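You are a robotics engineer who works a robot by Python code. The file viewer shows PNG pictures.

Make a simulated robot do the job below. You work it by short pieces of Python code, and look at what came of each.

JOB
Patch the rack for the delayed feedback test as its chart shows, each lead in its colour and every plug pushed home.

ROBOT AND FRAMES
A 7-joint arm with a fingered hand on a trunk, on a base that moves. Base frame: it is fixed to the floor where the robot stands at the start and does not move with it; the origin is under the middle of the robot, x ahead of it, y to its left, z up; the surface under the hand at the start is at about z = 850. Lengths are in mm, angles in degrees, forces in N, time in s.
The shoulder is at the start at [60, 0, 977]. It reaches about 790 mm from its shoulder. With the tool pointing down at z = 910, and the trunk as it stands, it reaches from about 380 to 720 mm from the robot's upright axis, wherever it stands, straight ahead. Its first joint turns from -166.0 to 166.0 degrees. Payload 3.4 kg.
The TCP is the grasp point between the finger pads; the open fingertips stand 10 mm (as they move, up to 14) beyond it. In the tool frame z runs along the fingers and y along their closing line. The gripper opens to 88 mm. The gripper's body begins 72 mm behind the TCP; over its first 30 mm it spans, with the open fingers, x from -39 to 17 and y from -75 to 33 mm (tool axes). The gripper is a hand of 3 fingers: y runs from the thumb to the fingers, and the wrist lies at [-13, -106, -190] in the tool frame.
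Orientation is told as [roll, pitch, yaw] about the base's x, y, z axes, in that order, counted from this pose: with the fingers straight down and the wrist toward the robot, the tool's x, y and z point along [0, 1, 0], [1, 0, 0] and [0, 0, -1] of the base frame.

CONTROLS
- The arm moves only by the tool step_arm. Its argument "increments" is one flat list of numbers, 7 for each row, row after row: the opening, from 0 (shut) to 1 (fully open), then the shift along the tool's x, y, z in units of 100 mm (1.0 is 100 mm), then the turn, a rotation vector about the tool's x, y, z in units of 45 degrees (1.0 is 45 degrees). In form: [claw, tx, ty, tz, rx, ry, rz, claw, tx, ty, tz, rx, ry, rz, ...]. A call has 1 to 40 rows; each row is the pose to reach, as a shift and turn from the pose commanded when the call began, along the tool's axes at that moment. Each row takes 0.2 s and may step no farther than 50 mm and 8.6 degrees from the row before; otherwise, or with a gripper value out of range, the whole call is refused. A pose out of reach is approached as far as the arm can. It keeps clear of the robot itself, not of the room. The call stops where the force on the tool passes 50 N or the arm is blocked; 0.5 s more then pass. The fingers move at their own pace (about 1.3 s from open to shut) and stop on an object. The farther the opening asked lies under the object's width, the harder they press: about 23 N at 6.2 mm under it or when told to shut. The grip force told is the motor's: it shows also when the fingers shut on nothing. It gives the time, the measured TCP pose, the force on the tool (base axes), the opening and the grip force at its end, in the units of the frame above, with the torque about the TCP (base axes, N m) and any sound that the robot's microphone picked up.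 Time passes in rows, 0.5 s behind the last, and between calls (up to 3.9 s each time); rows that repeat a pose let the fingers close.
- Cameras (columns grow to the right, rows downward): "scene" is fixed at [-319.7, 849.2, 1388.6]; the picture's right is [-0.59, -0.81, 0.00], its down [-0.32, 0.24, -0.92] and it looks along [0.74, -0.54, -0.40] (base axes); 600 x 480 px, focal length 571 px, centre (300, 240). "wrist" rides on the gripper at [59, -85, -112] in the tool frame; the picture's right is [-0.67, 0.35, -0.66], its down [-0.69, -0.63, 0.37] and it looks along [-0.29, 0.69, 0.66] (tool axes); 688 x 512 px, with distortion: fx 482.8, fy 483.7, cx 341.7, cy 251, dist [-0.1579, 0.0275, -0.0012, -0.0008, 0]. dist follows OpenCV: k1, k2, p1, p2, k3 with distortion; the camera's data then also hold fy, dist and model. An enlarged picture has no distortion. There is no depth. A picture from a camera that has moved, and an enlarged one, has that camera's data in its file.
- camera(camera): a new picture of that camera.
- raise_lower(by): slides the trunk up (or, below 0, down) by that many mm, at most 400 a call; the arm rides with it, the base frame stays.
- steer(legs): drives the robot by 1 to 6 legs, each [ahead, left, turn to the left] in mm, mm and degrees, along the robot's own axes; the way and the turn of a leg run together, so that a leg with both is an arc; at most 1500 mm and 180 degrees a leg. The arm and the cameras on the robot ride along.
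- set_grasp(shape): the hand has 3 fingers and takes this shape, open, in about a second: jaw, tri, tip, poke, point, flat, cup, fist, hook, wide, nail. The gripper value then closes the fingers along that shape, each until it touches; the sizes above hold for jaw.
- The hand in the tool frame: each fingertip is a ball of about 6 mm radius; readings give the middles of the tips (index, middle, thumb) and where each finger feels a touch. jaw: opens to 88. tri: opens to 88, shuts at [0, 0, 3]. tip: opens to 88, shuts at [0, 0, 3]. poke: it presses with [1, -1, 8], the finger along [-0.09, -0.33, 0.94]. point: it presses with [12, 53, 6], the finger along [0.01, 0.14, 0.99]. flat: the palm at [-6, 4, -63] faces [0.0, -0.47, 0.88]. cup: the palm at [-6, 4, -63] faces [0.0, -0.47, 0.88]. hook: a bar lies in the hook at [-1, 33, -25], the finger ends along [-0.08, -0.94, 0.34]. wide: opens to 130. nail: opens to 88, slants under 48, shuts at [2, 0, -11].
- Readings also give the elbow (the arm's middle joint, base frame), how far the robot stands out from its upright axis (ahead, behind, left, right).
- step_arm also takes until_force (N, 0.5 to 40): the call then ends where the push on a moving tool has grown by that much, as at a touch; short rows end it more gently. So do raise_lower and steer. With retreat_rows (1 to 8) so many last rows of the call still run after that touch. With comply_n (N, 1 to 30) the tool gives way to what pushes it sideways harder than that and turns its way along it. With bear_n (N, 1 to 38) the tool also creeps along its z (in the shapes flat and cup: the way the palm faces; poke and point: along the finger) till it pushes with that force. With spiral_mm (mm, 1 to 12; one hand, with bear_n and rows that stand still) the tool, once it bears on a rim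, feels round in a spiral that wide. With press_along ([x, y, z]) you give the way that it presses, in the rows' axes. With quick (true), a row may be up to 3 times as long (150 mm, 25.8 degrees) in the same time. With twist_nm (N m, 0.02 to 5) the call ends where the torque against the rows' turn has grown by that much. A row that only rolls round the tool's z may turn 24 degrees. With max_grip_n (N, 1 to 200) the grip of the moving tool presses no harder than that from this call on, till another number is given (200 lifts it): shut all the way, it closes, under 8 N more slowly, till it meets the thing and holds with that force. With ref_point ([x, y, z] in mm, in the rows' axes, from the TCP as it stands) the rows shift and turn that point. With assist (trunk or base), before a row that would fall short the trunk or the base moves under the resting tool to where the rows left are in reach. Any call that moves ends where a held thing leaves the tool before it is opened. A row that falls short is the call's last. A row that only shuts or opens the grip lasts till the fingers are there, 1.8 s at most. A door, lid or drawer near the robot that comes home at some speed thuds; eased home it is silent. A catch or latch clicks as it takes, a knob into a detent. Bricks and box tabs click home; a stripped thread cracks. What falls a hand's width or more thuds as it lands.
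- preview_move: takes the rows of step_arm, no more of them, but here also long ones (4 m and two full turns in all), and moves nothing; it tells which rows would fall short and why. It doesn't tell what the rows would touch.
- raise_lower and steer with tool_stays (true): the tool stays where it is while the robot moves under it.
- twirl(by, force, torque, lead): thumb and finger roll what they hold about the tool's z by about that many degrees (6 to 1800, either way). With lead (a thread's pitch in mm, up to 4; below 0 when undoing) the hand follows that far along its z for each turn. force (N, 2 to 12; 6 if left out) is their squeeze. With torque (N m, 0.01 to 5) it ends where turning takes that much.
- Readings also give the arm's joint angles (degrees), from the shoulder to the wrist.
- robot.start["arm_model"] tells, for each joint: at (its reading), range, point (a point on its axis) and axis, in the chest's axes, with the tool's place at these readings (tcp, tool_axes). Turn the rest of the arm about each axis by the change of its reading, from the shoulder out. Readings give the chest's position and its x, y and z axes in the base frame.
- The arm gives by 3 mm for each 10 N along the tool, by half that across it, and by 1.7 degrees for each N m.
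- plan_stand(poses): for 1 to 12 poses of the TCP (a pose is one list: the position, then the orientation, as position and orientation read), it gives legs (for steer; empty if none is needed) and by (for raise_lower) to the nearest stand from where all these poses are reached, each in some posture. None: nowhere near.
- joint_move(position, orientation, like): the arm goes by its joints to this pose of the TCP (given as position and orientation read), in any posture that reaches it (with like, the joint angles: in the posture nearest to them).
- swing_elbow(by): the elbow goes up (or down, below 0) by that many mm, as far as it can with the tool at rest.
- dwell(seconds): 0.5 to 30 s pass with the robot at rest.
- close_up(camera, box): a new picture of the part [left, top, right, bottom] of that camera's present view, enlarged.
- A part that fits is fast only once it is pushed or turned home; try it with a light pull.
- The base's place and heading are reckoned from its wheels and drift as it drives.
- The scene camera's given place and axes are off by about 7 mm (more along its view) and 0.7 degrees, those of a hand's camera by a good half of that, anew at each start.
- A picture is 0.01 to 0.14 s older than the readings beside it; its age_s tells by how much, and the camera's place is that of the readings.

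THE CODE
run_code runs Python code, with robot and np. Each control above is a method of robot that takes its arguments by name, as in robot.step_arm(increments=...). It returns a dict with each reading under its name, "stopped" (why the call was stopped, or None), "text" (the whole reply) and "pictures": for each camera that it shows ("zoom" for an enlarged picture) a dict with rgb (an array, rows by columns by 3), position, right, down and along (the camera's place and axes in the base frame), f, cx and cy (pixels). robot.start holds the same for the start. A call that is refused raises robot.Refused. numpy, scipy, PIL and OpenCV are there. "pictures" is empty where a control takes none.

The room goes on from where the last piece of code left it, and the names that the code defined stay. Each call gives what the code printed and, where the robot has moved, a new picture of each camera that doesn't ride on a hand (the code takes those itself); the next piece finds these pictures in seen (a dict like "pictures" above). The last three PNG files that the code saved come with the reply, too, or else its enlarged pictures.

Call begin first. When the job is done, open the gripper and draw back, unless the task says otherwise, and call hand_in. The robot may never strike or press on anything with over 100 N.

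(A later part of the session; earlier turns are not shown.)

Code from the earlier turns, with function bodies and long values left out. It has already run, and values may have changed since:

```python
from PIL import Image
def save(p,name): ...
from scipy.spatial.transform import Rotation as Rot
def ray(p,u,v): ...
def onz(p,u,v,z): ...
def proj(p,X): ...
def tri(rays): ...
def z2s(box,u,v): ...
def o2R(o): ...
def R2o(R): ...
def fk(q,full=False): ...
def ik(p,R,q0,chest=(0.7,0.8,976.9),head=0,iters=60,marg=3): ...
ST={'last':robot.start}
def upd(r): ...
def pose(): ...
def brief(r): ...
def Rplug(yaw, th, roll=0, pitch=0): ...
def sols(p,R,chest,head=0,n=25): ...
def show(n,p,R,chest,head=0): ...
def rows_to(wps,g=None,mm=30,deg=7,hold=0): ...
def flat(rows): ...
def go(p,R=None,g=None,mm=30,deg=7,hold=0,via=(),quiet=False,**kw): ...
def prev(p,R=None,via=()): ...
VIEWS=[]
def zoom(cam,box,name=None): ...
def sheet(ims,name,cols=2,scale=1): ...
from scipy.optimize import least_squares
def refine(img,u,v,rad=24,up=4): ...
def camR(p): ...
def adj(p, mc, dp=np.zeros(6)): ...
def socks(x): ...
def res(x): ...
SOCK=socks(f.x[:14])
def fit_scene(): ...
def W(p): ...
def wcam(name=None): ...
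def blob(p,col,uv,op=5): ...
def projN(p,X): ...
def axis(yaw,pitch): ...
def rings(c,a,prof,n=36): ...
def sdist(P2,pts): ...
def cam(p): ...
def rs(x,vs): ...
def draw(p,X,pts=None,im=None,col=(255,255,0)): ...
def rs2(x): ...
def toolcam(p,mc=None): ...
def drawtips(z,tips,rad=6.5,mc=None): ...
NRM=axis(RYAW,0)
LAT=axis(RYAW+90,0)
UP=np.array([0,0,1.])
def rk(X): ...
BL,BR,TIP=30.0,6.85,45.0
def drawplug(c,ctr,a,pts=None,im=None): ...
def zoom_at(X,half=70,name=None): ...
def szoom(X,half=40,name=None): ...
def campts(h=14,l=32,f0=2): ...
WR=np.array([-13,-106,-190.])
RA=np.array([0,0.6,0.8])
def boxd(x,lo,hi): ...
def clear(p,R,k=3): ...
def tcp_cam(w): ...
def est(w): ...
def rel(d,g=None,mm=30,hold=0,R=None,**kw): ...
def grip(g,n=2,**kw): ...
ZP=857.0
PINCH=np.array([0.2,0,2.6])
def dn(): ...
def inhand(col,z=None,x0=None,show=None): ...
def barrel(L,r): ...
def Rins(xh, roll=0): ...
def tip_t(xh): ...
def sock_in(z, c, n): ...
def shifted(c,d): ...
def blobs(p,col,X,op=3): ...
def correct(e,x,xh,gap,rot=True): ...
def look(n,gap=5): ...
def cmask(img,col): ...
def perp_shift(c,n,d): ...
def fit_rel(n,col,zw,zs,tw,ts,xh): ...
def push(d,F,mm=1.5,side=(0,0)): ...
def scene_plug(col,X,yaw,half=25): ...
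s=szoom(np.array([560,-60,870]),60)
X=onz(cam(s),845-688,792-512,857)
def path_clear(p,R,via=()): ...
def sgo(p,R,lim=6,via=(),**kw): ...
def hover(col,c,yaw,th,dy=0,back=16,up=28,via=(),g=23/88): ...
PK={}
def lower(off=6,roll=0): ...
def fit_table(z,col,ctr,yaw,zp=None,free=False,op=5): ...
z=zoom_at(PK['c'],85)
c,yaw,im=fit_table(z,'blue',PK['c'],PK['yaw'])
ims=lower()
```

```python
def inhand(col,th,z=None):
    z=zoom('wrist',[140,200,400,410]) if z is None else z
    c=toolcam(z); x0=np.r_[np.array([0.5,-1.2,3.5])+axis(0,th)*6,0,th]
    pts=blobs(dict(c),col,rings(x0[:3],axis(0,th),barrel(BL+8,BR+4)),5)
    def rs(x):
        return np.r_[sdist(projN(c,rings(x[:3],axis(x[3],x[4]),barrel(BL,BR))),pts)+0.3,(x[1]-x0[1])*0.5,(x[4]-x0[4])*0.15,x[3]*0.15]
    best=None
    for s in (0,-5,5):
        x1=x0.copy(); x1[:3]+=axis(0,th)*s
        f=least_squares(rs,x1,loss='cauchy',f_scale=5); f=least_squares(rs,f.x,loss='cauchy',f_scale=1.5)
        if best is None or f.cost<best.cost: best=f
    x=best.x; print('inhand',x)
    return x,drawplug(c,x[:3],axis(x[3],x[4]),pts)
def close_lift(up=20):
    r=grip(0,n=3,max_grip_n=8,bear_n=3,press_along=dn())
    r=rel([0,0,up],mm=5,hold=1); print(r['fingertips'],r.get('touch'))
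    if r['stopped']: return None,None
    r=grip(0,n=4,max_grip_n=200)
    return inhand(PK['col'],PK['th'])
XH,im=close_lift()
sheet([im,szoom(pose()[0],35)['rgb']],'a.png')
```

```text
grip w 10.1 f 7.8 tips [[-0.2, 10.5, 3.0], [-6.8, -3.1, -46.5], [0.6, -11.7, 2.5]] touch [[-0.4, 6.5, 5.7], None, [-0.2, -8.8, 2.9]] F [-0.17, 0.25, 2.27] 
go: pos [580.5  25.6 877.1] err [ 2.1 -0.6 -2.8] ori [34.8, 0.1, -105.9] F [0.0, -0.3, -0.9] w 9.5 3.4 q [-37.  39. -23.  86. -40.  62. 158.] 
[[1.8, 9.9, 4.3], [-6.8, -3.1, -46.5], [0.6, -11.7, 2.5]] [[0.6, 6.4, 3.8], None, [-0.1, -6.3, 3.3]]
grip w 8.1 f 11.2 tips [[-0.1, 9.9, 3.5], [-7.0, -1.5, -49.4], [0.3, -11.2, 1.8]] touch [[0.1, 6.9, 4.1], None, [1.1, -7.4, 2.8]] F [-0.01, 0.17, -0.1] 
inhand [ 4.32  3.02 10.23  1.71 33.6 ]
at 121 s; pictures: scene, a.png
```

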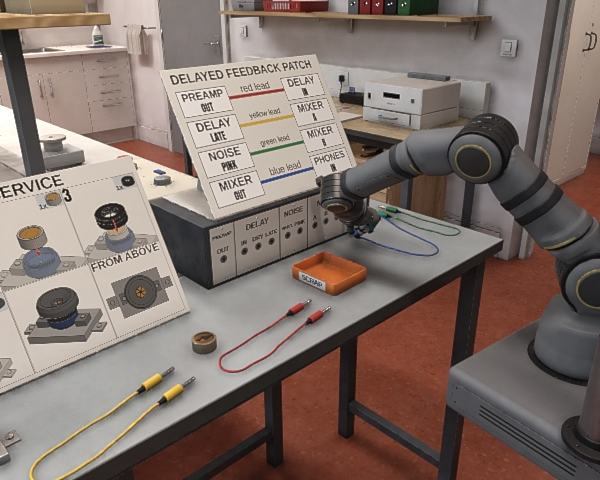

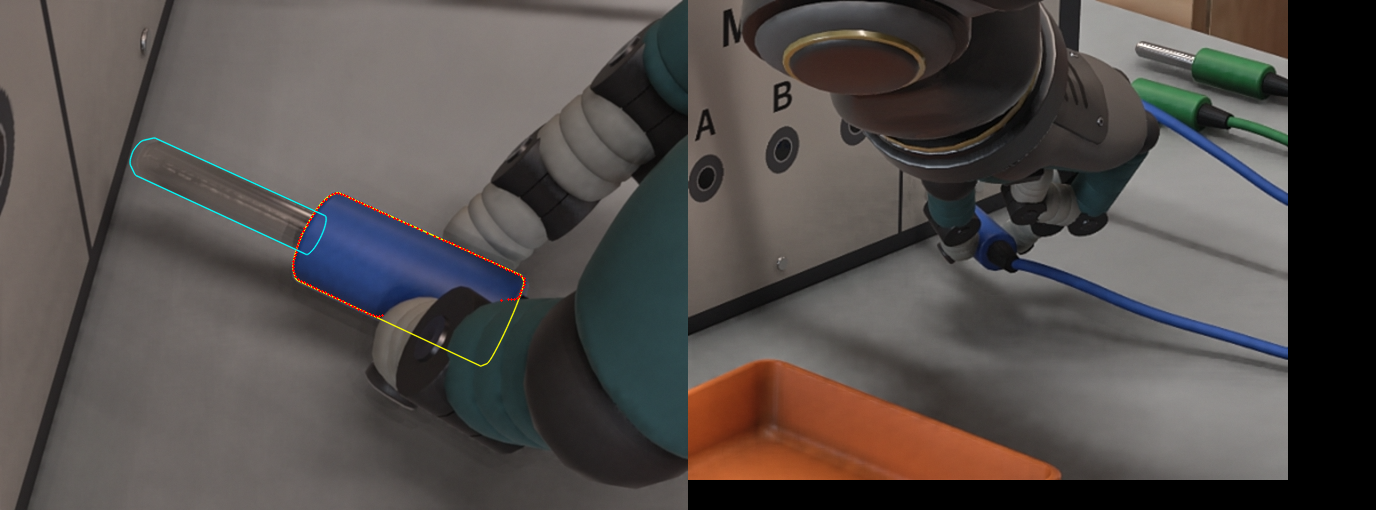

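```python
def inhand(col,th,z=None,y=-0.7):
    z=zoom('wrist',[140,200,400,410]) if z is None else z
    c=toolcam(z); x0=np.r_[np.array([0.5,y,3.5])+axis(0,th)*6,0,th,1.0]
    pts=blobs(dict(c),col,rings(x0[:3],axis(0,th),barrel(BL+8,BR+4)),5)
    def rs(x):
        return np.r_[sdist(projN(c,rings(x[:3],axis(x[3],x[4]),barrel(BL*x[5],BR*x[5]))),pts)+0.3,np.full(10,(x[1]-x0[1])*2),(x[4]-x0[4])*0.15,x[3]*0.15]
    best=None
    for s in (0,-5,5):
        x1=x0.copy(); x1[:3]+=axis(0,th)*s
        f=least_squares(rs,x1,loss='cauchy',f_scale=5); f=least_squares(rs,f.x,loss='cauchy',f_scale=1.5)
        if best is None or f.cost<best.cost: best=f
    x=best.x; print('inhand',x)
    return x[:5],drawplug(c,x[:3],axis(x[3],x[4]),pts)
XH,im=inhand('blue',34)
def approach(n,col,gap=12,roll=0,via=()):
    global XH
    Ri=Rins(XH,roll); tg=SOCK[n]-NRM*gap-Ri@tip_t(XH)
    print('clear at home',clear(tg+NRM*(gap+30),Ri))
    sgo(tg-NRM*15,Ri,via=via,mm=20,deg=5)
    r=go(tg,Ri,hold=1,mm=10); print(r['fingertips'],r.get('touch'))
    return measure(n,col,gap)
LK={}
def measure(n,col,gap,tw=None,ts=None,new=True):
    if new: LK['zw'],LK['zs']=look(n,gap)
    zw,zs=LK['zw'],LK['zs']
    try:
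        e,x,xn,ims=fit_rel(n,col,zw,zs,tw,ts,XH)
    except Exception as ex:
        print('fit failed',ex); sheet([zw['rgb'],zs['rgb']],'a.png'); return
    LK.update(e=e,x=x,xn=xn); sheet([zw['rgb'],zs['rgb']]+ims,'a.png')
rel(-NRM*30+UP*15,quiet=True)
approach('M_OUT','blue')
```

```text
inhand [ 6.36 -0.7   5.14  2.1  34.04  0.96]
clear at home [(13.0, 'idx'), (13.1, 'th1'), (15.2, 'idx2')]
go: pos [555.   27.1 905.5] err [-0.08 -0.74 -0.88] ori [34.1, 0.3, -81.5] F [-0.1, 0.4, -0.2] w 7.8 10.8 q [-40.  19. -26. 109. -55.  42. 149.] 
go: pos [570.7  29.5 907.1] err [ 0.72 -0.12  0.72] ori [34.1, -0.3, -81.5] F [0.2, 0.6, -0.7] w 8.5 10.8 q [-39.  22. -25. 105. -53.  42. 147.] 
[[-0.7, 9.1, 4.3], [-7.0, -1.5, -49.4], [2.4, -10.3, 1.8]] [[0.5, 6.7, 5.1], None, [1.3, -6.7, 3.6]]
socket offsets wrist [-0.47  0.49 -0.65] scene [-0.28 -0.21 -0.2 ]
tip-socket (ahead,left,up) [-11.34  -1.58  -2.27] yaw err -1.3 pitch -1.1 depth -3.0 inhand [ 4.88  2.14  9.26  3.59 35.03]
at 125 s; pictures: scene, a.png
```

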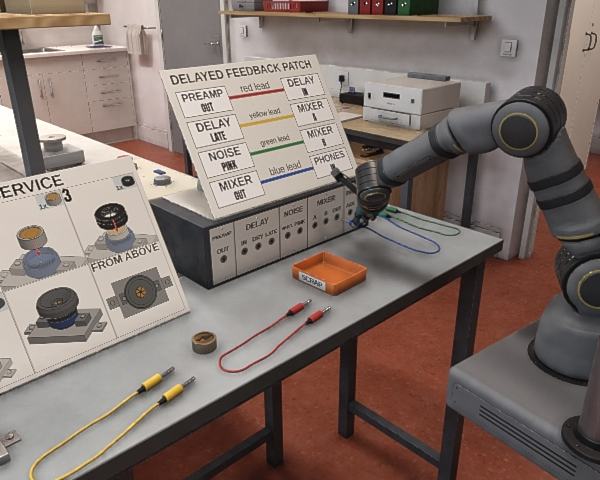

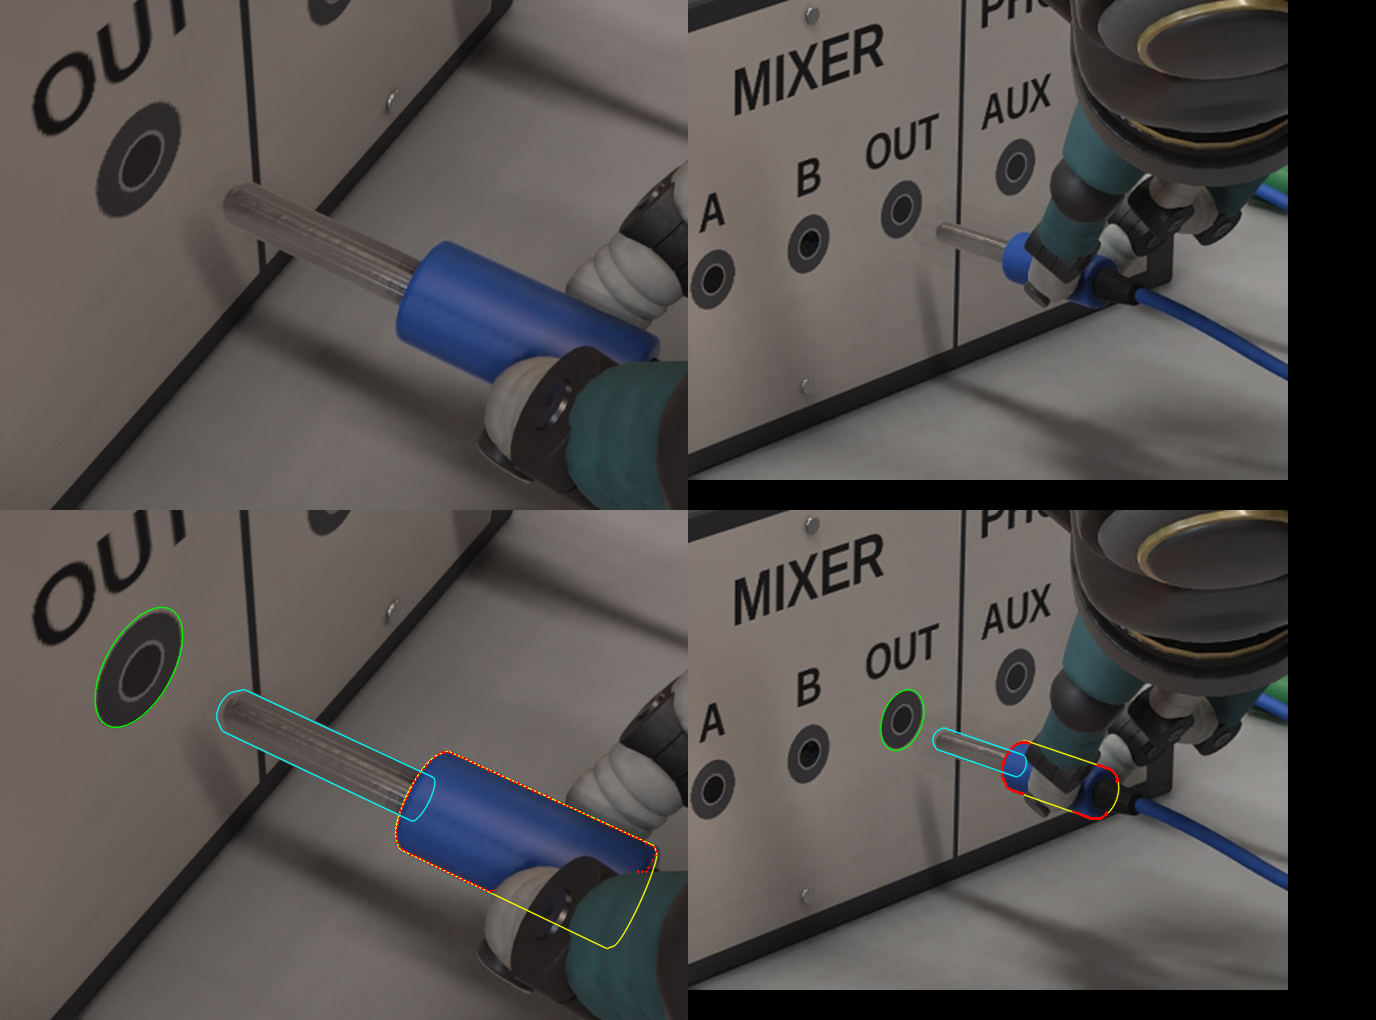

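```python
TIP=44.5; PIN=[(15,3.05),(42.7,3.05),(43.9,2.2),(44.5,1.0)]
measure('M_OUT','blue',12,(229,203),(250,232),new=False)
correct(LK['e'],LK['x'],XH,4)
measure('M_OUT','blue',4)
```

```text
socket offsets wrist [-0.47  0.49 -0.65] scene [-0.28 -0.21 -0.2 ]
tip-socket (ahead,left,up) [-11.76  -0.92  -2.24] yaw err -0.3 pitch -0.9 depth -3.0 inhand [ 4.87  2.26  9.39  2.4  34.9 ]
go: pos [578.2  32.7 908.6] err [-0.13  1.63  0.11] ori [34.7, -0.4, -81.0] F [-0.3, -0.1, -0.2] w 8.9 10.3 q [-39.  24. -25. 103. -53.  42. 147.] 
socket offsets wrist [-1.25  0.32 -1.08] scene [-0.42 -0.2  -0.5 ]
tip-socket (ahead,left,up) [-3.21  2.15 -0.56] yaw err 1.6 pitch -0.7 depth -1.8 inhand [ 5.29  1.14  8.87  0.64 35.45]
at 126 s; pictures: scene, a.png
```

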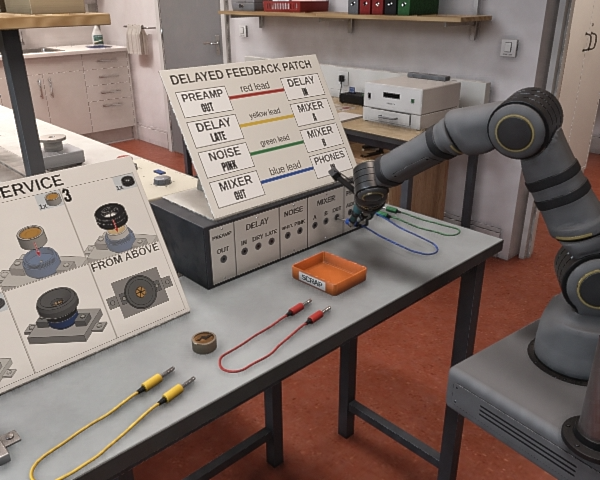

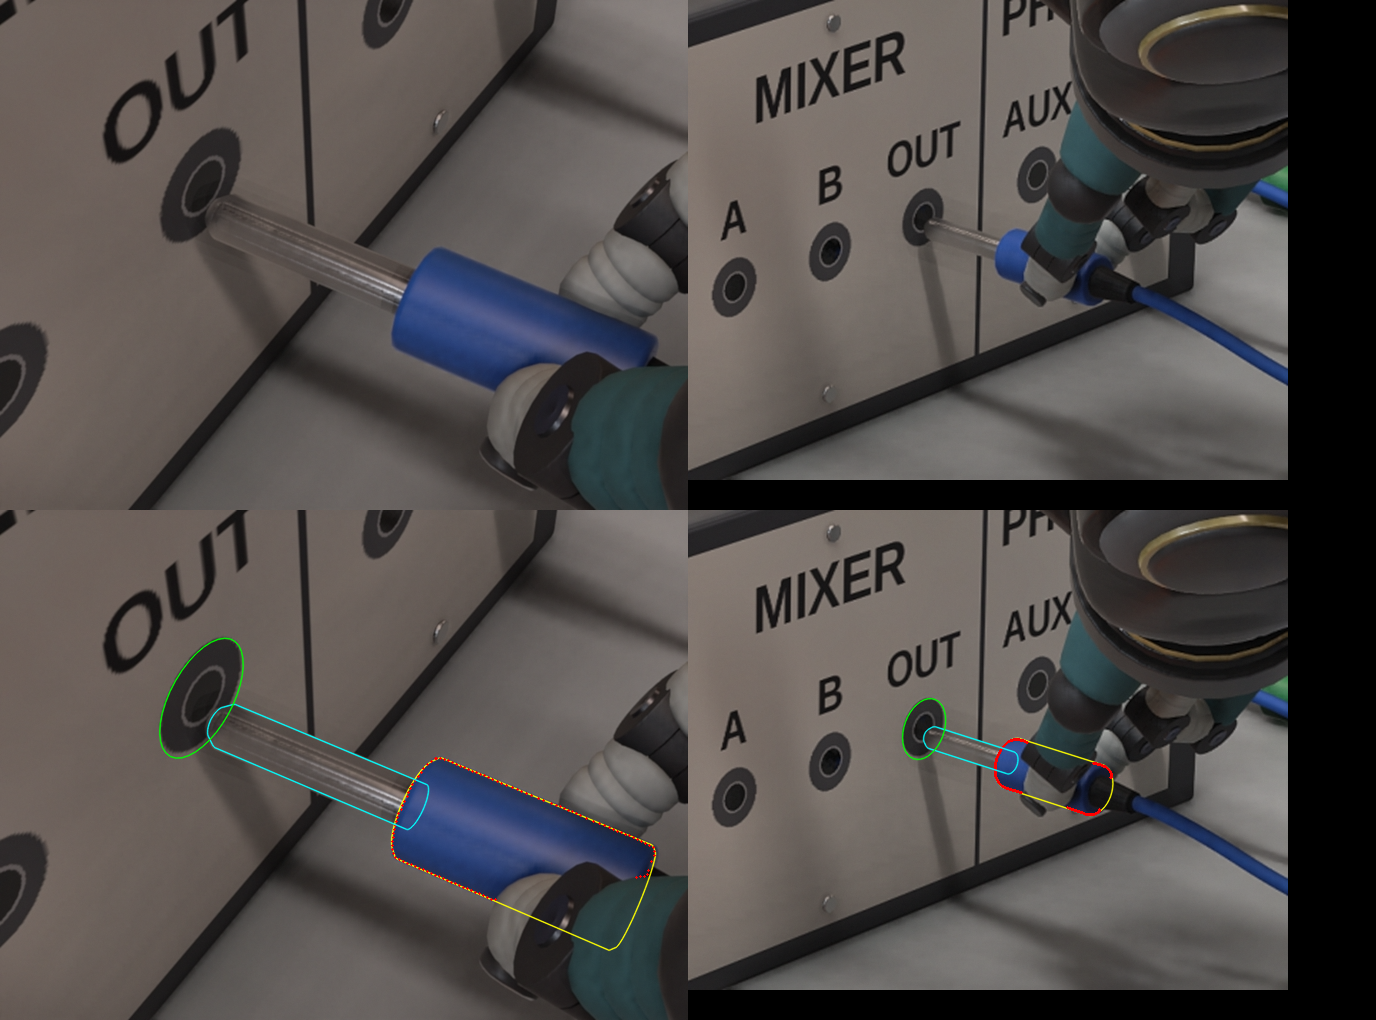

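```python
rel(-LAT*1.7+UP*0.6,quiet=True,hold=1)
r=push(13,3)
zw,zs=look('M_OUT',0); sheet([zw['rgb'],zs['rgb']],'a.png')
```

```text
moved [12.88 -0.13  1.3 ] F(n,l,u) [-2.2   0.16  0.2 ] tcp rk [ -44.01 -325.      3.42] grip 8.8 10.3 None
at 128 s; pictures: scene, a.png
```

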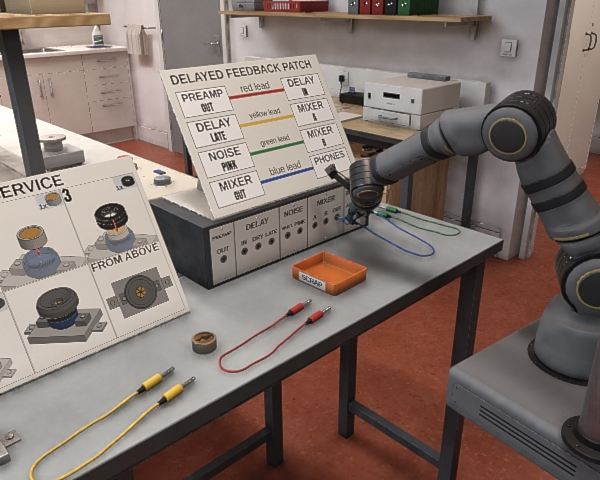

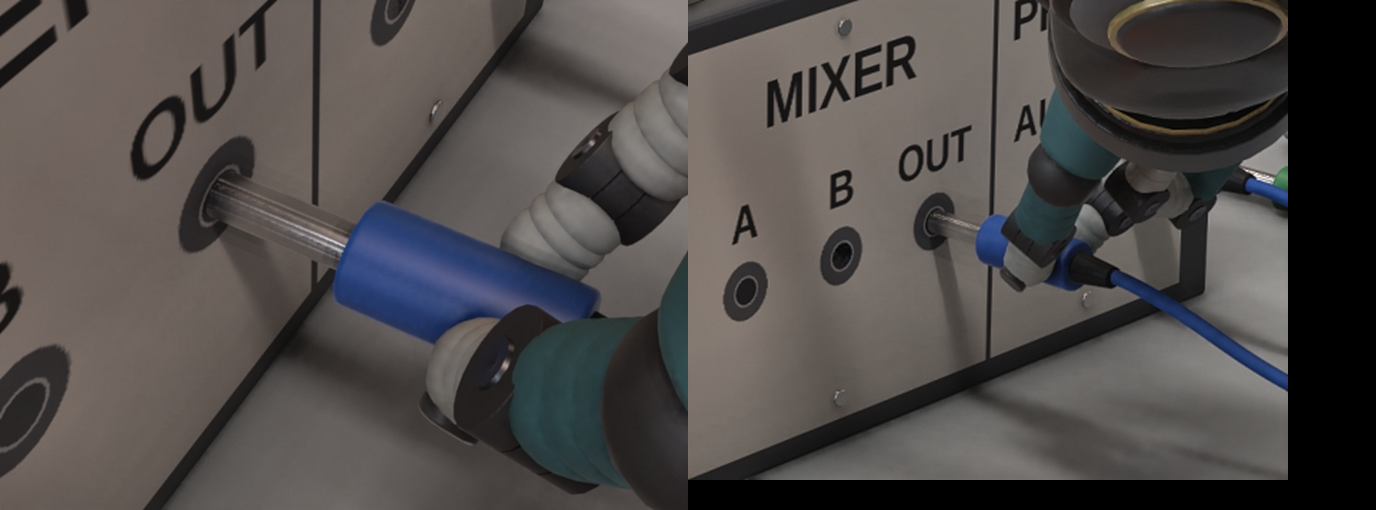

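```python
def heard(r):
    return [l for l in r['text'].split('\n') if 'heard' in l]
def seat(n,first=12):
    r=push(first,6,mm=1.2); H=heard(r)
    for d,F in ((12,12),(4,6),(3,5),(3,5),(2,4)):
        Fn=-np.array(r['force'])@NRM
        if H or Fn>21 or clear(*pose())[0][0]<3: break
        r=push(d,min(F,23-Fn),mm=1.0 if d>5 else 0.6); H+=heard(r)
    print('heard',H); zw,zs=look(n,-15); sheet([zw['rgb'],zs['rgb']],'a.png'); return r
r=seat('M_OUT')
```

```text
go: pos [599.4  33.3 910. ] err [-3.52  0.28  0.9 ] ori [34.7, -0.4, -81.0] F [-3.5, -1.0, 0.1] w 7.4 22.8 q [-36.  27. -24.  97. -50.  42. 144.] stopped in row 10: the force on the tool changed by as much as was asked; the commanded pose now lies on the row's line, as far along as the tool got
moved [8.54 0.69 0.9 ] F(n,l,u) [-3.59 -0.58  0.1 ] tcp rk [ -35.47 -324.31    4.32] grip 7.4 22.8 None
moved [8.13 0.64 0.3 ] F(n,l,u) [-10.47   1.75   1.7 ] tcp rk [ -27.34 -323.67    4.62] grip 7.8 22.7 None
moved [5.35 0.07 0.7 ] F(n,l,u) [-10.18   2.43   0.3 ] tcp rk [ -21.99 -323.6     5.32] grip 7.4 22.9 None
heard ['heard: snap']
at 136 s; pictures: scene, a.png
```

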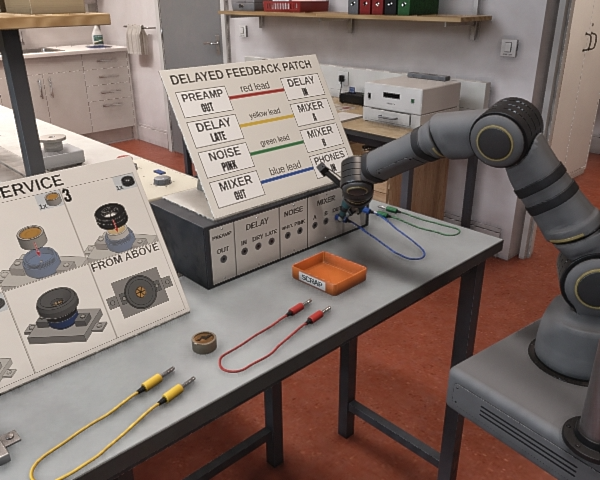

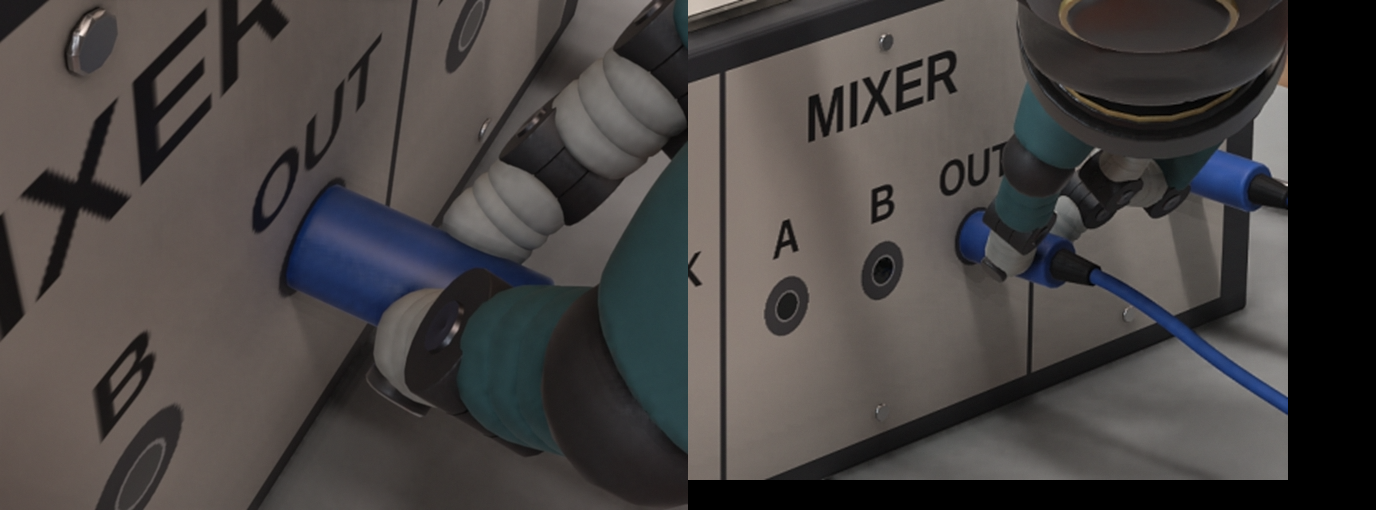

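```python
def release(n,w=19,extra=True):
    if extra:
        Fn=-np.array(ST['last']['force'])@NRM
        if Fn<14: push(3,6,mm=0.6)
    for i in range(4):
        Fn=-np.array(ST['last']['force'])@NRM
        if Fn<2.5: break
        rel(-NRM*min(6,Fn*0.5),mm=2,quiet=True,hold=1)
    print('force before opening',ST['last']['force'])
    grip(w/88,n=2)
    rel(UP*22-NRM*4,mm=6,hold=1,quiet=True)
    rel(UP*20-NRM*25,mm=15,hold=1)
    zw,zs=look(n,-15); return [zw['rgb'],zs['rgb']]
ims=release('M_OUT')
G1=scene_plug('green',(680,-188,857),19); G2=scene_plug('green',(670,-145,857),19)
sheet(ims+[G1[2],G2[2]],'a.png')
for c,yaw,_ in (G1,G2):
    print(rk(c))
    for th in (30,35,40,45):
        for dy in (0,8):
            R=Rplug(yaw+dy,th,0); p=c-axis(yaw,0)*6-R@PINCH+[0,0,2]
            q,ok=ik(p,R,ST['last']['joint angles']); print(th,dy,clear(p,R),ok,q.round(0))
```

```text
moved [ 0.26 -0.33 -1.7 ] F(n,l,u) [-16.13   1.52  -0.8 ] tcp rk [ -21.73 -323.93    3.62] grip 7.4 23.0 None
force before opening [5.4, 0.6, 9.1]
grip w 18.6 f 0.0 tips [[-0.3, 15.4, 3.8], [-7.5, -2.6, -40.0], [0.4, -16.9, 2.0]] touch None F [0.01, -0.21, 2.29] 
go: pos [584.6  30.6 951.5] err [ 1.42 -1.33  1.2 ] ori [35.0, -0.2, -81.2] F [0.5, 0.0, 1.1] w 18.2 0.1 q [-37.  20. -24.  99. -49.  46. 139.] 
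plug [ 681.26 -190.2   856.93] yaw 8.1 pitch -0.1 res75 2.04
plug [ 672.08 -147.06  856.96] yaw 12.0 pitch -0.1 res75 1.15
[  19.3  -555.94  -48.76]
30 0 [(9.9, 'cam'), (50.1, 'base'), (52.3, 'wrist')] True [  1.  47. -17.  71. -33.  29. 108.]
30 8 [(16.8, 'cam'), (63.9, 'base'), (68.5, 'wrist')] True [  7.  45. -11.  74. -34.  23. 100.]
35 0 [(12.2, 'cam'), (57.5, 'base'), (62.6, 'palm')] True [ -0.  46. -19.  77. -38.  22. 117.]
35 8 [(27.0, 'cam'), (71.3, 'base'), (73.1, 'palm')] True [  7.  43. -12.  79. -41.  16. 110.]
40 0 [(21.4, 'cam'), (64.0, 'base'), (65.8, 'palm')] True [ -3.  45. -23.  81. -46.  15. 130.]
40 8 [(37.9, 'cam'), (76.9, 'palm'), (77.3, 'base')] True [  4.  43. -17.  83. -50.   9. 123.]
45 0 [(32.2, 'cam'), (68.9, 'palm'), (69.2, 'base')] True [-10.  47. -33.  85. -55.   7. 147.]
45 8 [(47.8, 'cam'), (80.6, 'palm'), (83.0, 'base')] True [ -7.  46. -32.  87. -57.  -2. 143.]
[  15.3  -512.01  -48.72]
30 0 [(2.8, 'cam'), (32.7, 'palm'), (34.3, 'base')] True [ -5.  43. -18.  79. -36.  26. 112.]
30 8 [(5.9, 'cam'), (41.9, 'palm'), (43.1, 'th2')] True [  1.  41. -13.  82. -37.  20. 103.]
35 0 [(5.7, 'cam'), (38.0, 'palm'), (39.3, 'th3')] True [ -7.  42. -21.  84. -43.  19. 122.]
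35 8 [(16.6, 'cam'), (43.4, 'th2'), (45.9, 'th3')] True [  0.  40. -15.  86. -45.  13. 115.]
40 0 [(16.5, 'cam'), (41.5, 'th2'), (41.7, 'th3')] True [-11.  42. -27.  88. -51.  12. 136.]
40 8 [(27.5, 'cam'), (43.7, 'th2'), (48.7, 'th3')] True [ -6.  40. -23.  90. -54.   5. 130.]
45 0 [(27.6, 'cam'), (41.7, 'th2'), (44.0, 'th3')] True [-21.  46. -41.  92. -59.   3. 155.]
45 8 [(38.6, 'cam'), (44.0, 'th2'), (51.4, 'th3')] True [-20.  47. -44.  93. -57.  -8. 147.]
at 143 s; pictures: scene, a.png
```

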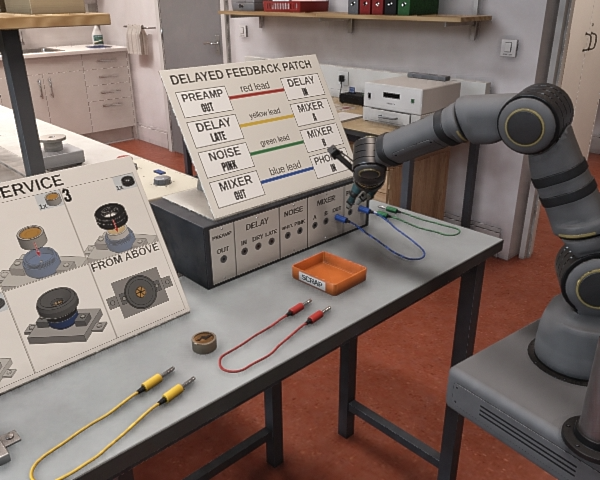

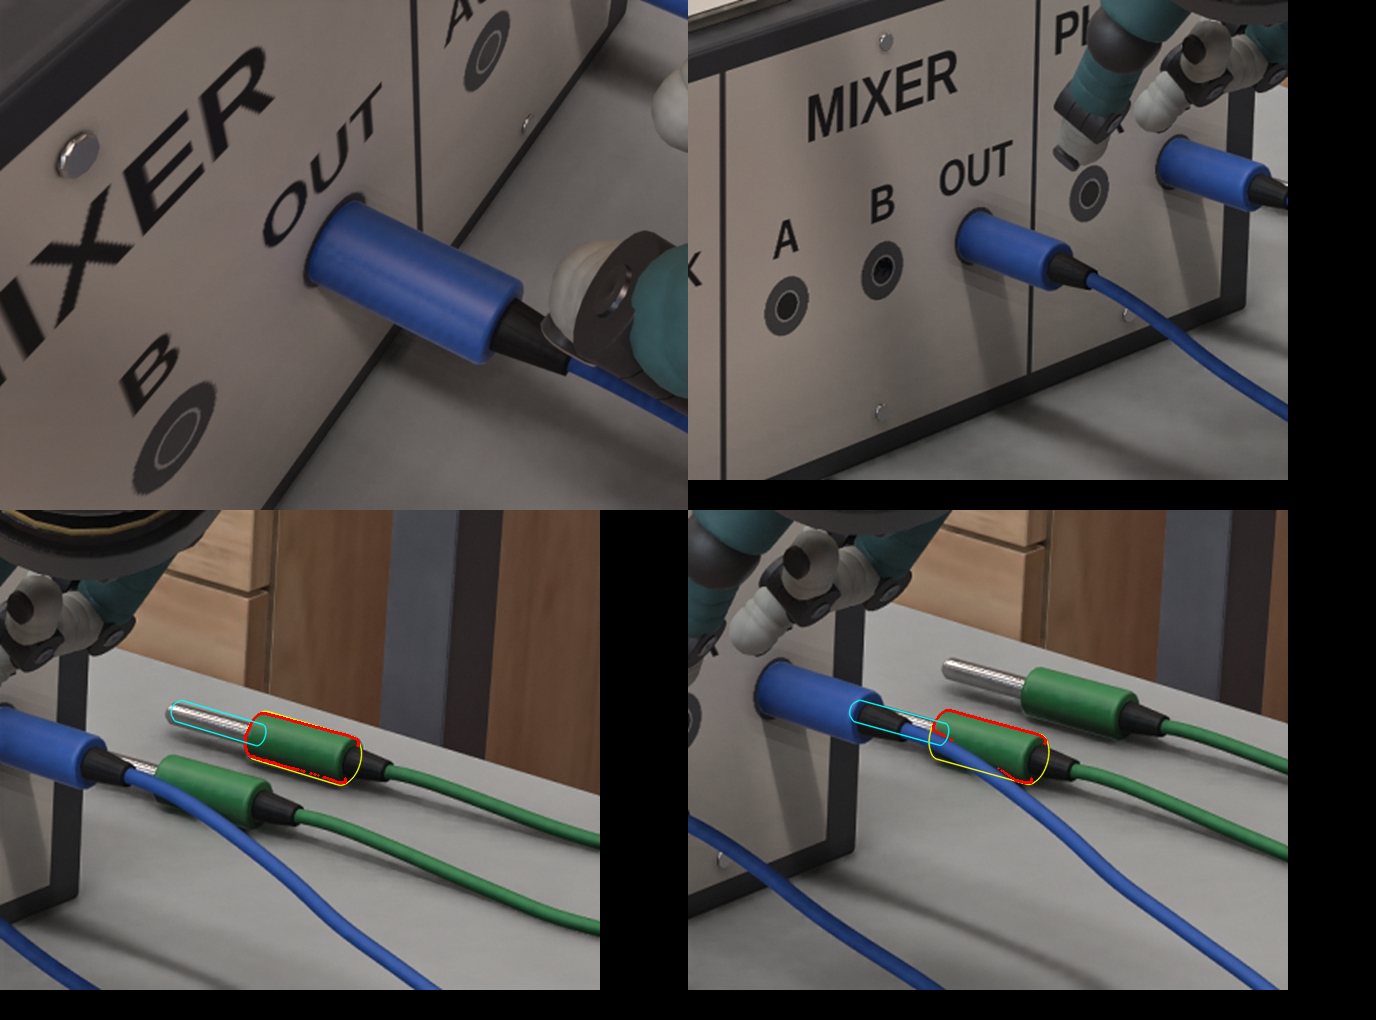

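```python
def release(n,w=19,extra=True):
    if extra:
        Fn=-np.array(ST['last']['force'])@NRM
        if Fn<14: push(3,6,mm=0.6)
    Fn=-np.array(ST['last']['force'])@NRM
    rel(-NRM*min(5,Fn*0.3),mm=2,quiet=True,hold=1)
    print('force before opening',ST['last']['force'])
    grip(w/88,n=2)
    rel(UP*22-NRM*4,mm=6,hold=1,quiet=True,until_force=8)
    rel(UP*20-NRM*25,mm=15,hold=1)
    zw,zs=look(n,-15); return [zw['rgb'],zs['rgb']]
grip(30/88)
c=np.array([670.5,-147,857]); yaw=17
Rg=Rplug(yaw+3,38)
via=[(np.array([570,-40,985.]),Rplug(12,36)),(np.array([600,-160,960.]),Rg)]
prev(c-axis(yaw,0)*20+[0,0,28],Rg,via=via)
im=hover('green',c,yaw,38,3,back=22,via=via,g=23/88)
sheet([im,szoom(pose()[0]+[0,0,40],60)['rgb']],'a.png')
```

```text
grip w 28.9 f 0.1 tips [[0.4, 20.6, 3.3], [-7.5, -2.6, -40.0], [-0.3, -21.5, 2.2]] touch None F [0.1, -0.22, 0.14] 
every row is in reach
fingertips at the last pose, as now bent (base frame): [[661.0, -171.0, 882.0], [622.0, -160.0, 911.0], [645.0, -131.0, 883.0]]
go: pos [ 648.  -151.5  883.7] err [-1.46  1.93 -1.3 ] ori [37.6, 0.1, -69.9] F [-0.5, 0.6, 0.1] w 22.7 0.1 q [ -6.  35. -24.  92. -27.   8. 100.] 
plug [ 674.26 -149.22  850.  ] yaw 11.2 pitch -0.0 res75 0.53
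at 147 s; pictures: scene, a.png
```

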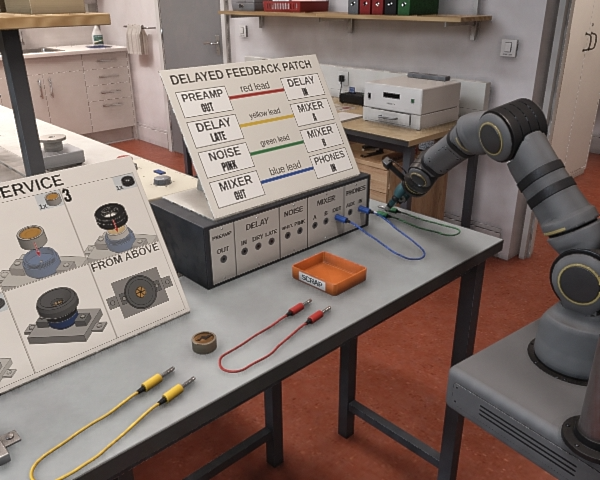

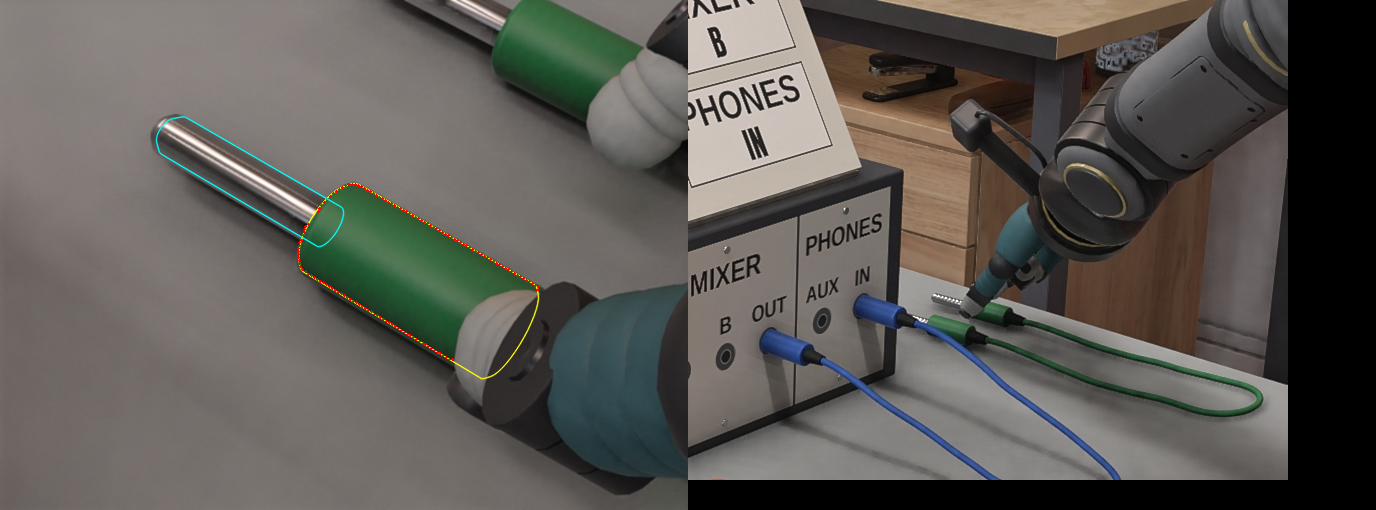

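```python
def fit_table(z,col,ctr,yaw,zp=None,op=5):
    c=cam(z); zp=ZP if zp is None else zp
    pts=blob(z,col,proj(c,ctr),op)
    ctr=onz(c,*pts.mean(0),zp)
    def rs(x):
        X=rings(np.r_[x[:2],zp],axis(x[2],0),barrel(29.5,x[3]))
        return sdist(projN(c,X),pts)+0.3
    best=None
    for s in (0,-5,-10,5):
        c0=ctr+axis(yaw,0)*s
        bd=([-1e4,-1e4,-400,6.3],[1e4,1e4,400,7.2])
        f=least_squares(rs,[c0[0],c0[1],yaw,6.7],loss='cauchy',f_scale=5,bounds=bd); f=least_squares(rs,f.x,loss='cauchy',f_scale=1.5,bounds=bd)
        if best is None or f.cost<best.cost: best=f
    x=best.x; ctr=np.r_[x[:2],zp]; PK['res']=np.percentile(np.abs(best.fun),75)
    print('plug',ctr,'yaw %.1f r %.2f res75 %.2f'%(x[2],x[3],PK['res']))
    return ctr,x[2],drawplug(c,ctr,axis(x[2],0),pts)
def refit():
    z=zoom_at(PK['c']+axis(PK['yaw'],0)*10,85); c,yaw,im=fit_table(z,PK['col'],PK['c'],PK['yaw']); PK.update(c=c,yaw=yaw,w=VIEWS[-1]); return im
im=refit()
PK['dy']=5
R=Rplug(PK['yaw']+5,38); print(clear(PK['c']-axis(PK['yaw'],0)*6,R))
ims=lower(); sheet([im]+ims,'a.png')
```

```text
plug [ 670.37 -146.17  857.  ] yaw 11.2 r 6.53 res75 0.52
[(17.8, 'cam'), (41.1, 'th2'), (43.1, 'th3')]
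go: pos [ 663.6 -148.5  860.9] err [1.2 0.1 3.5] ori [38.5, 0.0, -73.8] F [-0.4, -0.2, 2.1] w 22.8 0.1 q [-13.  43. -32.  88. -24.   8. 107.] stopped in row 13: the force on the tool changed by as much as was asked; the commanded pose now lies on the row's line, as far along as the tool got
tips [[-0.3, 16.4, 2.9], [-7.9, -3.3, -40.1], [-0.1, -17.9, 1.8]] touch [None, None, [-4.7, -19.3, 9.1]]
tip heights [857.5, 886.4, 858.5] [849.9]
at 151 s; pictures: scene, a.png
```

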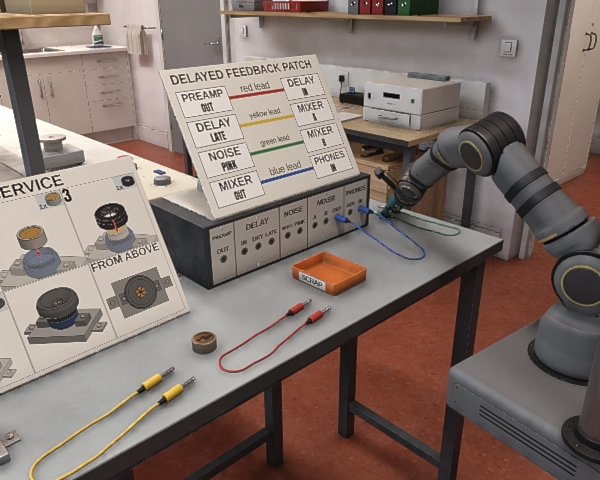

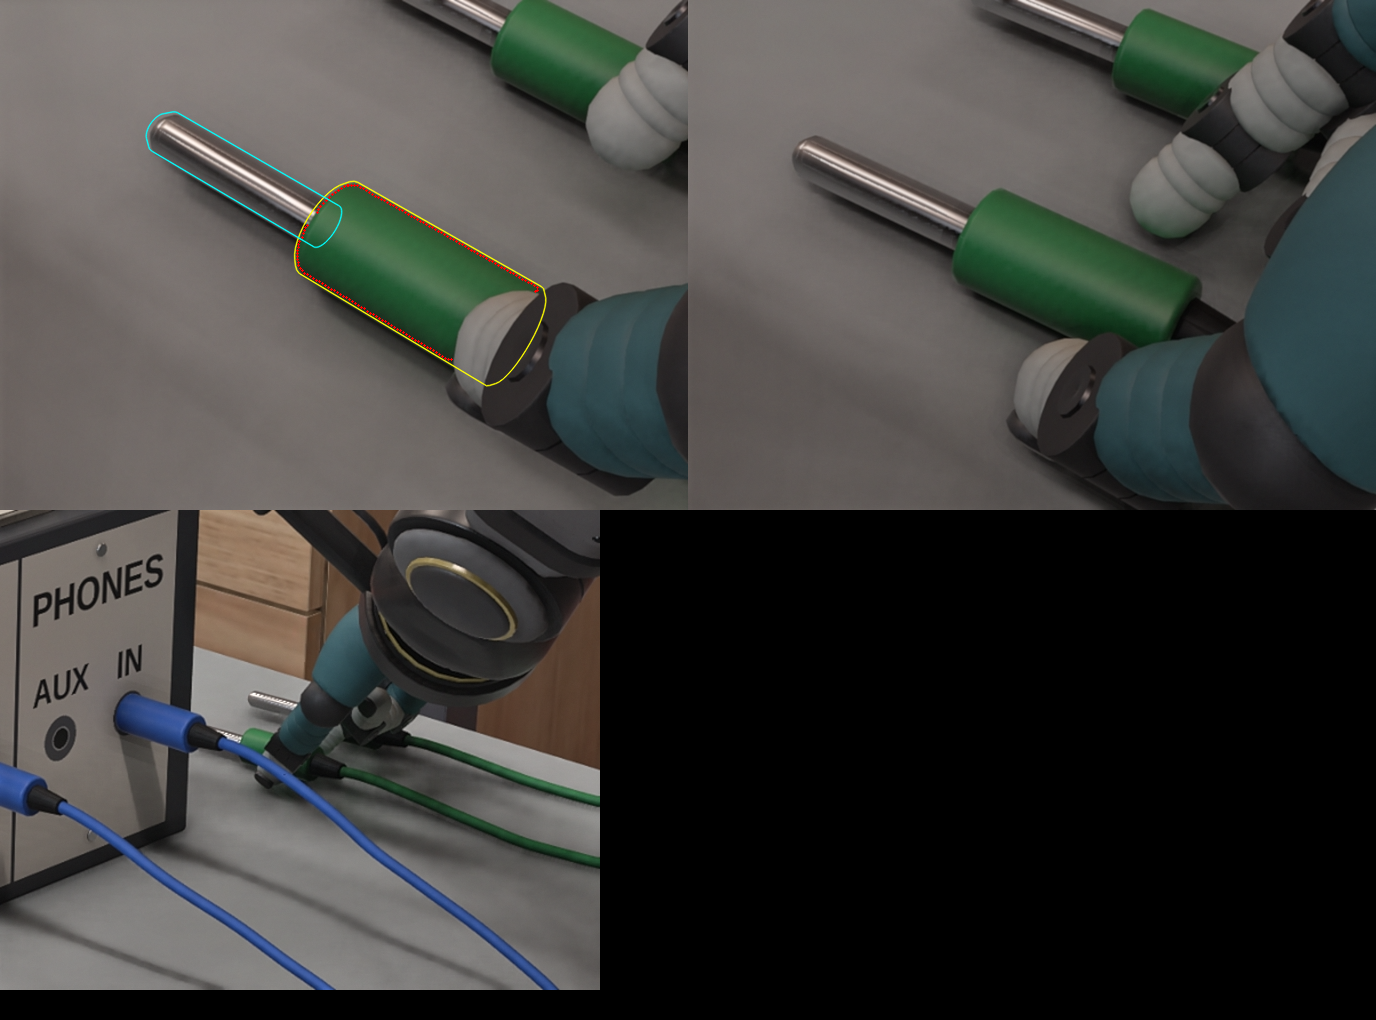

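```python
BR=6.6; BL=29.4; TIP=44.0; PIN=[(14.7,3.05),(42.2,3.05),(43.4,2.2),(44,1.0)]
XH,im=close_lift()
sheet([im,szoom(pose()[0],35)['rgb']],'a.png')
```

```text
grip w 8.8 f 7.8 tips [[0.8, 9.5, 3.1], [-7.4, -3.3, -47.7], [1.6, -13.1, 2.2]] touch [[0.8, 4.6, 4.0], None, [-1.7, -9.5, 4.1]] F [-0.16, 0.43, 2.39] 
go: pos [ 662.3 -149.5  877.7] err [-1.1 -1.4 -3. ] ori [38.4, -0.1, -73.8] F [0.8, 0.0, -0.1] w 9.6 3.8 q [-12.  40. -30.  88. -25.  10. 105.] 
[[1.3, 9.5, 3.2], [-7.4, -2.1, -47.2], [-0.1, -13.3, 2.3]] [[-0.2, 5.6, 4.0], None, [-1.4, -9.5, 3.0]]
grip w 10.0 f 10.2 tips [[1.4, 7.6, 2.9], [-7.0, -2.0, -49.2], [0.8, -12.2, 2.0]] touch [[0.3, 5.7, 4.0], None, [-0.2, -8.2, 3.2]] F [-0.07, -0.23, -0.27] 
inhand [ 4.11 -0.7   7.   -3.34 34.61  1.  ]
at 155 s; pictures: scene, a.png
```

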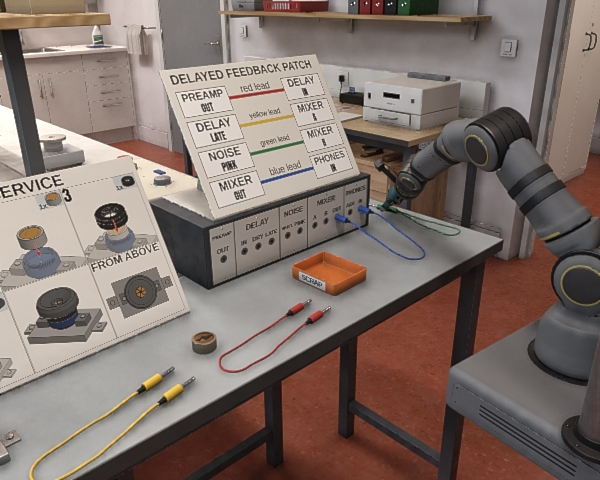

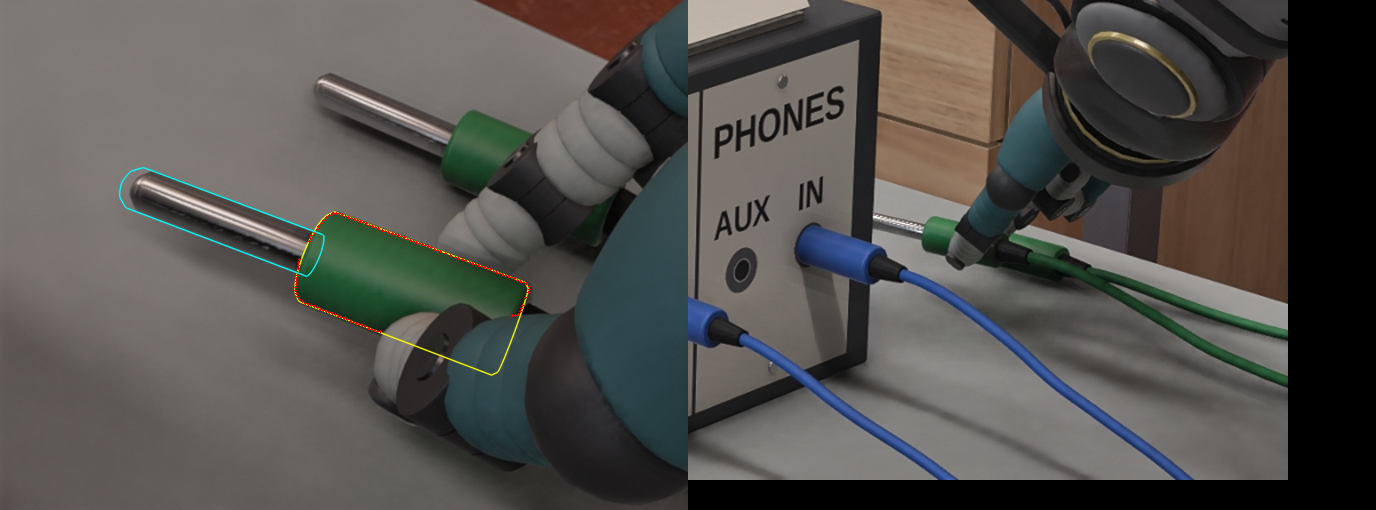

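```python
def rkp(n,l,u): return SOCK['PRE_OUT']+NRM*n+LAT*l+UP*u
XH[4]=36.5
Ri=Rins(XH)
R_=pose()[1]
r=sgo(rkp(-85,-500,70),R_,via=[(rkp(-30,-515,30),R_)],mm=20)
r=sgo(rkp(-85,-288,60),Ri,mm=20,hold=1)
sheet([szoom(np.array([560,-60,890]),75)['rgb'],wcam()['rgb']],'a.png')
```

```text
go: pos [ 572.6 -147.1  976.3] err [ 1.54 -0.07  0.62] ori [38.5, -0.1, -73.8] F [0.4, 0.5, -0.3] w 10.1 10.2 q [-23.  12. -39. 108. -34.  17. 104.] 
go: pos [546.5  65.2 966.3] err [0.59 1.72 0.62] ori [36.4, -0.2, -86.0] F [0.3, 0.1, -0.9] w 8.3 10.3 q [-55.  17. -35. 102. -47.  54. 146.]
at 161 s; pictures: scene, a.png
```

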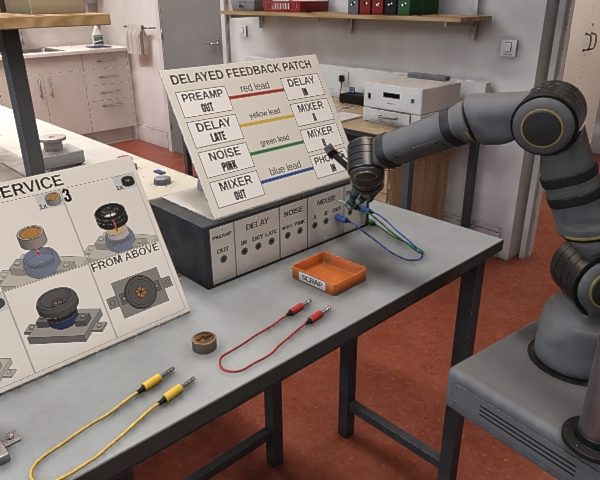

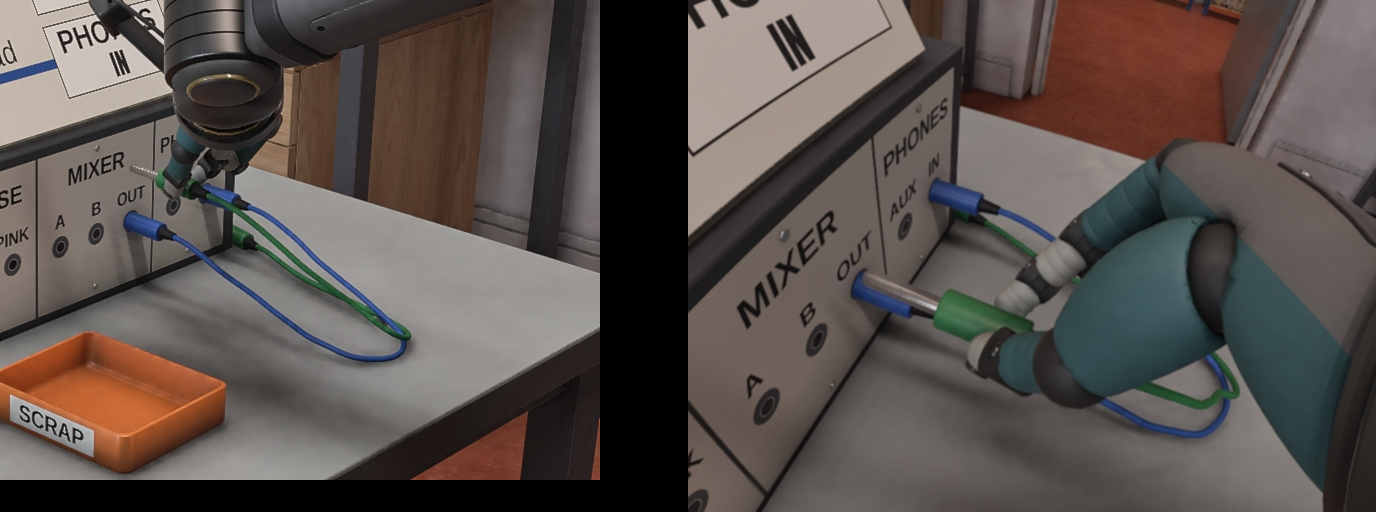

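```python
s1=szoom(np.array([620,-70,870]),30); s2=szoom(np.array([470,-20,870]),40)
z=zoom('wrist',[220,150,400,290]); z2=zoom('wrist',[400,310,580,450])
sheet([s1['rgb'],s2['rgb'],z['rgb'],z2['rgb']],'a.png')
```

```text
at 161 s; pictures: a.png
```

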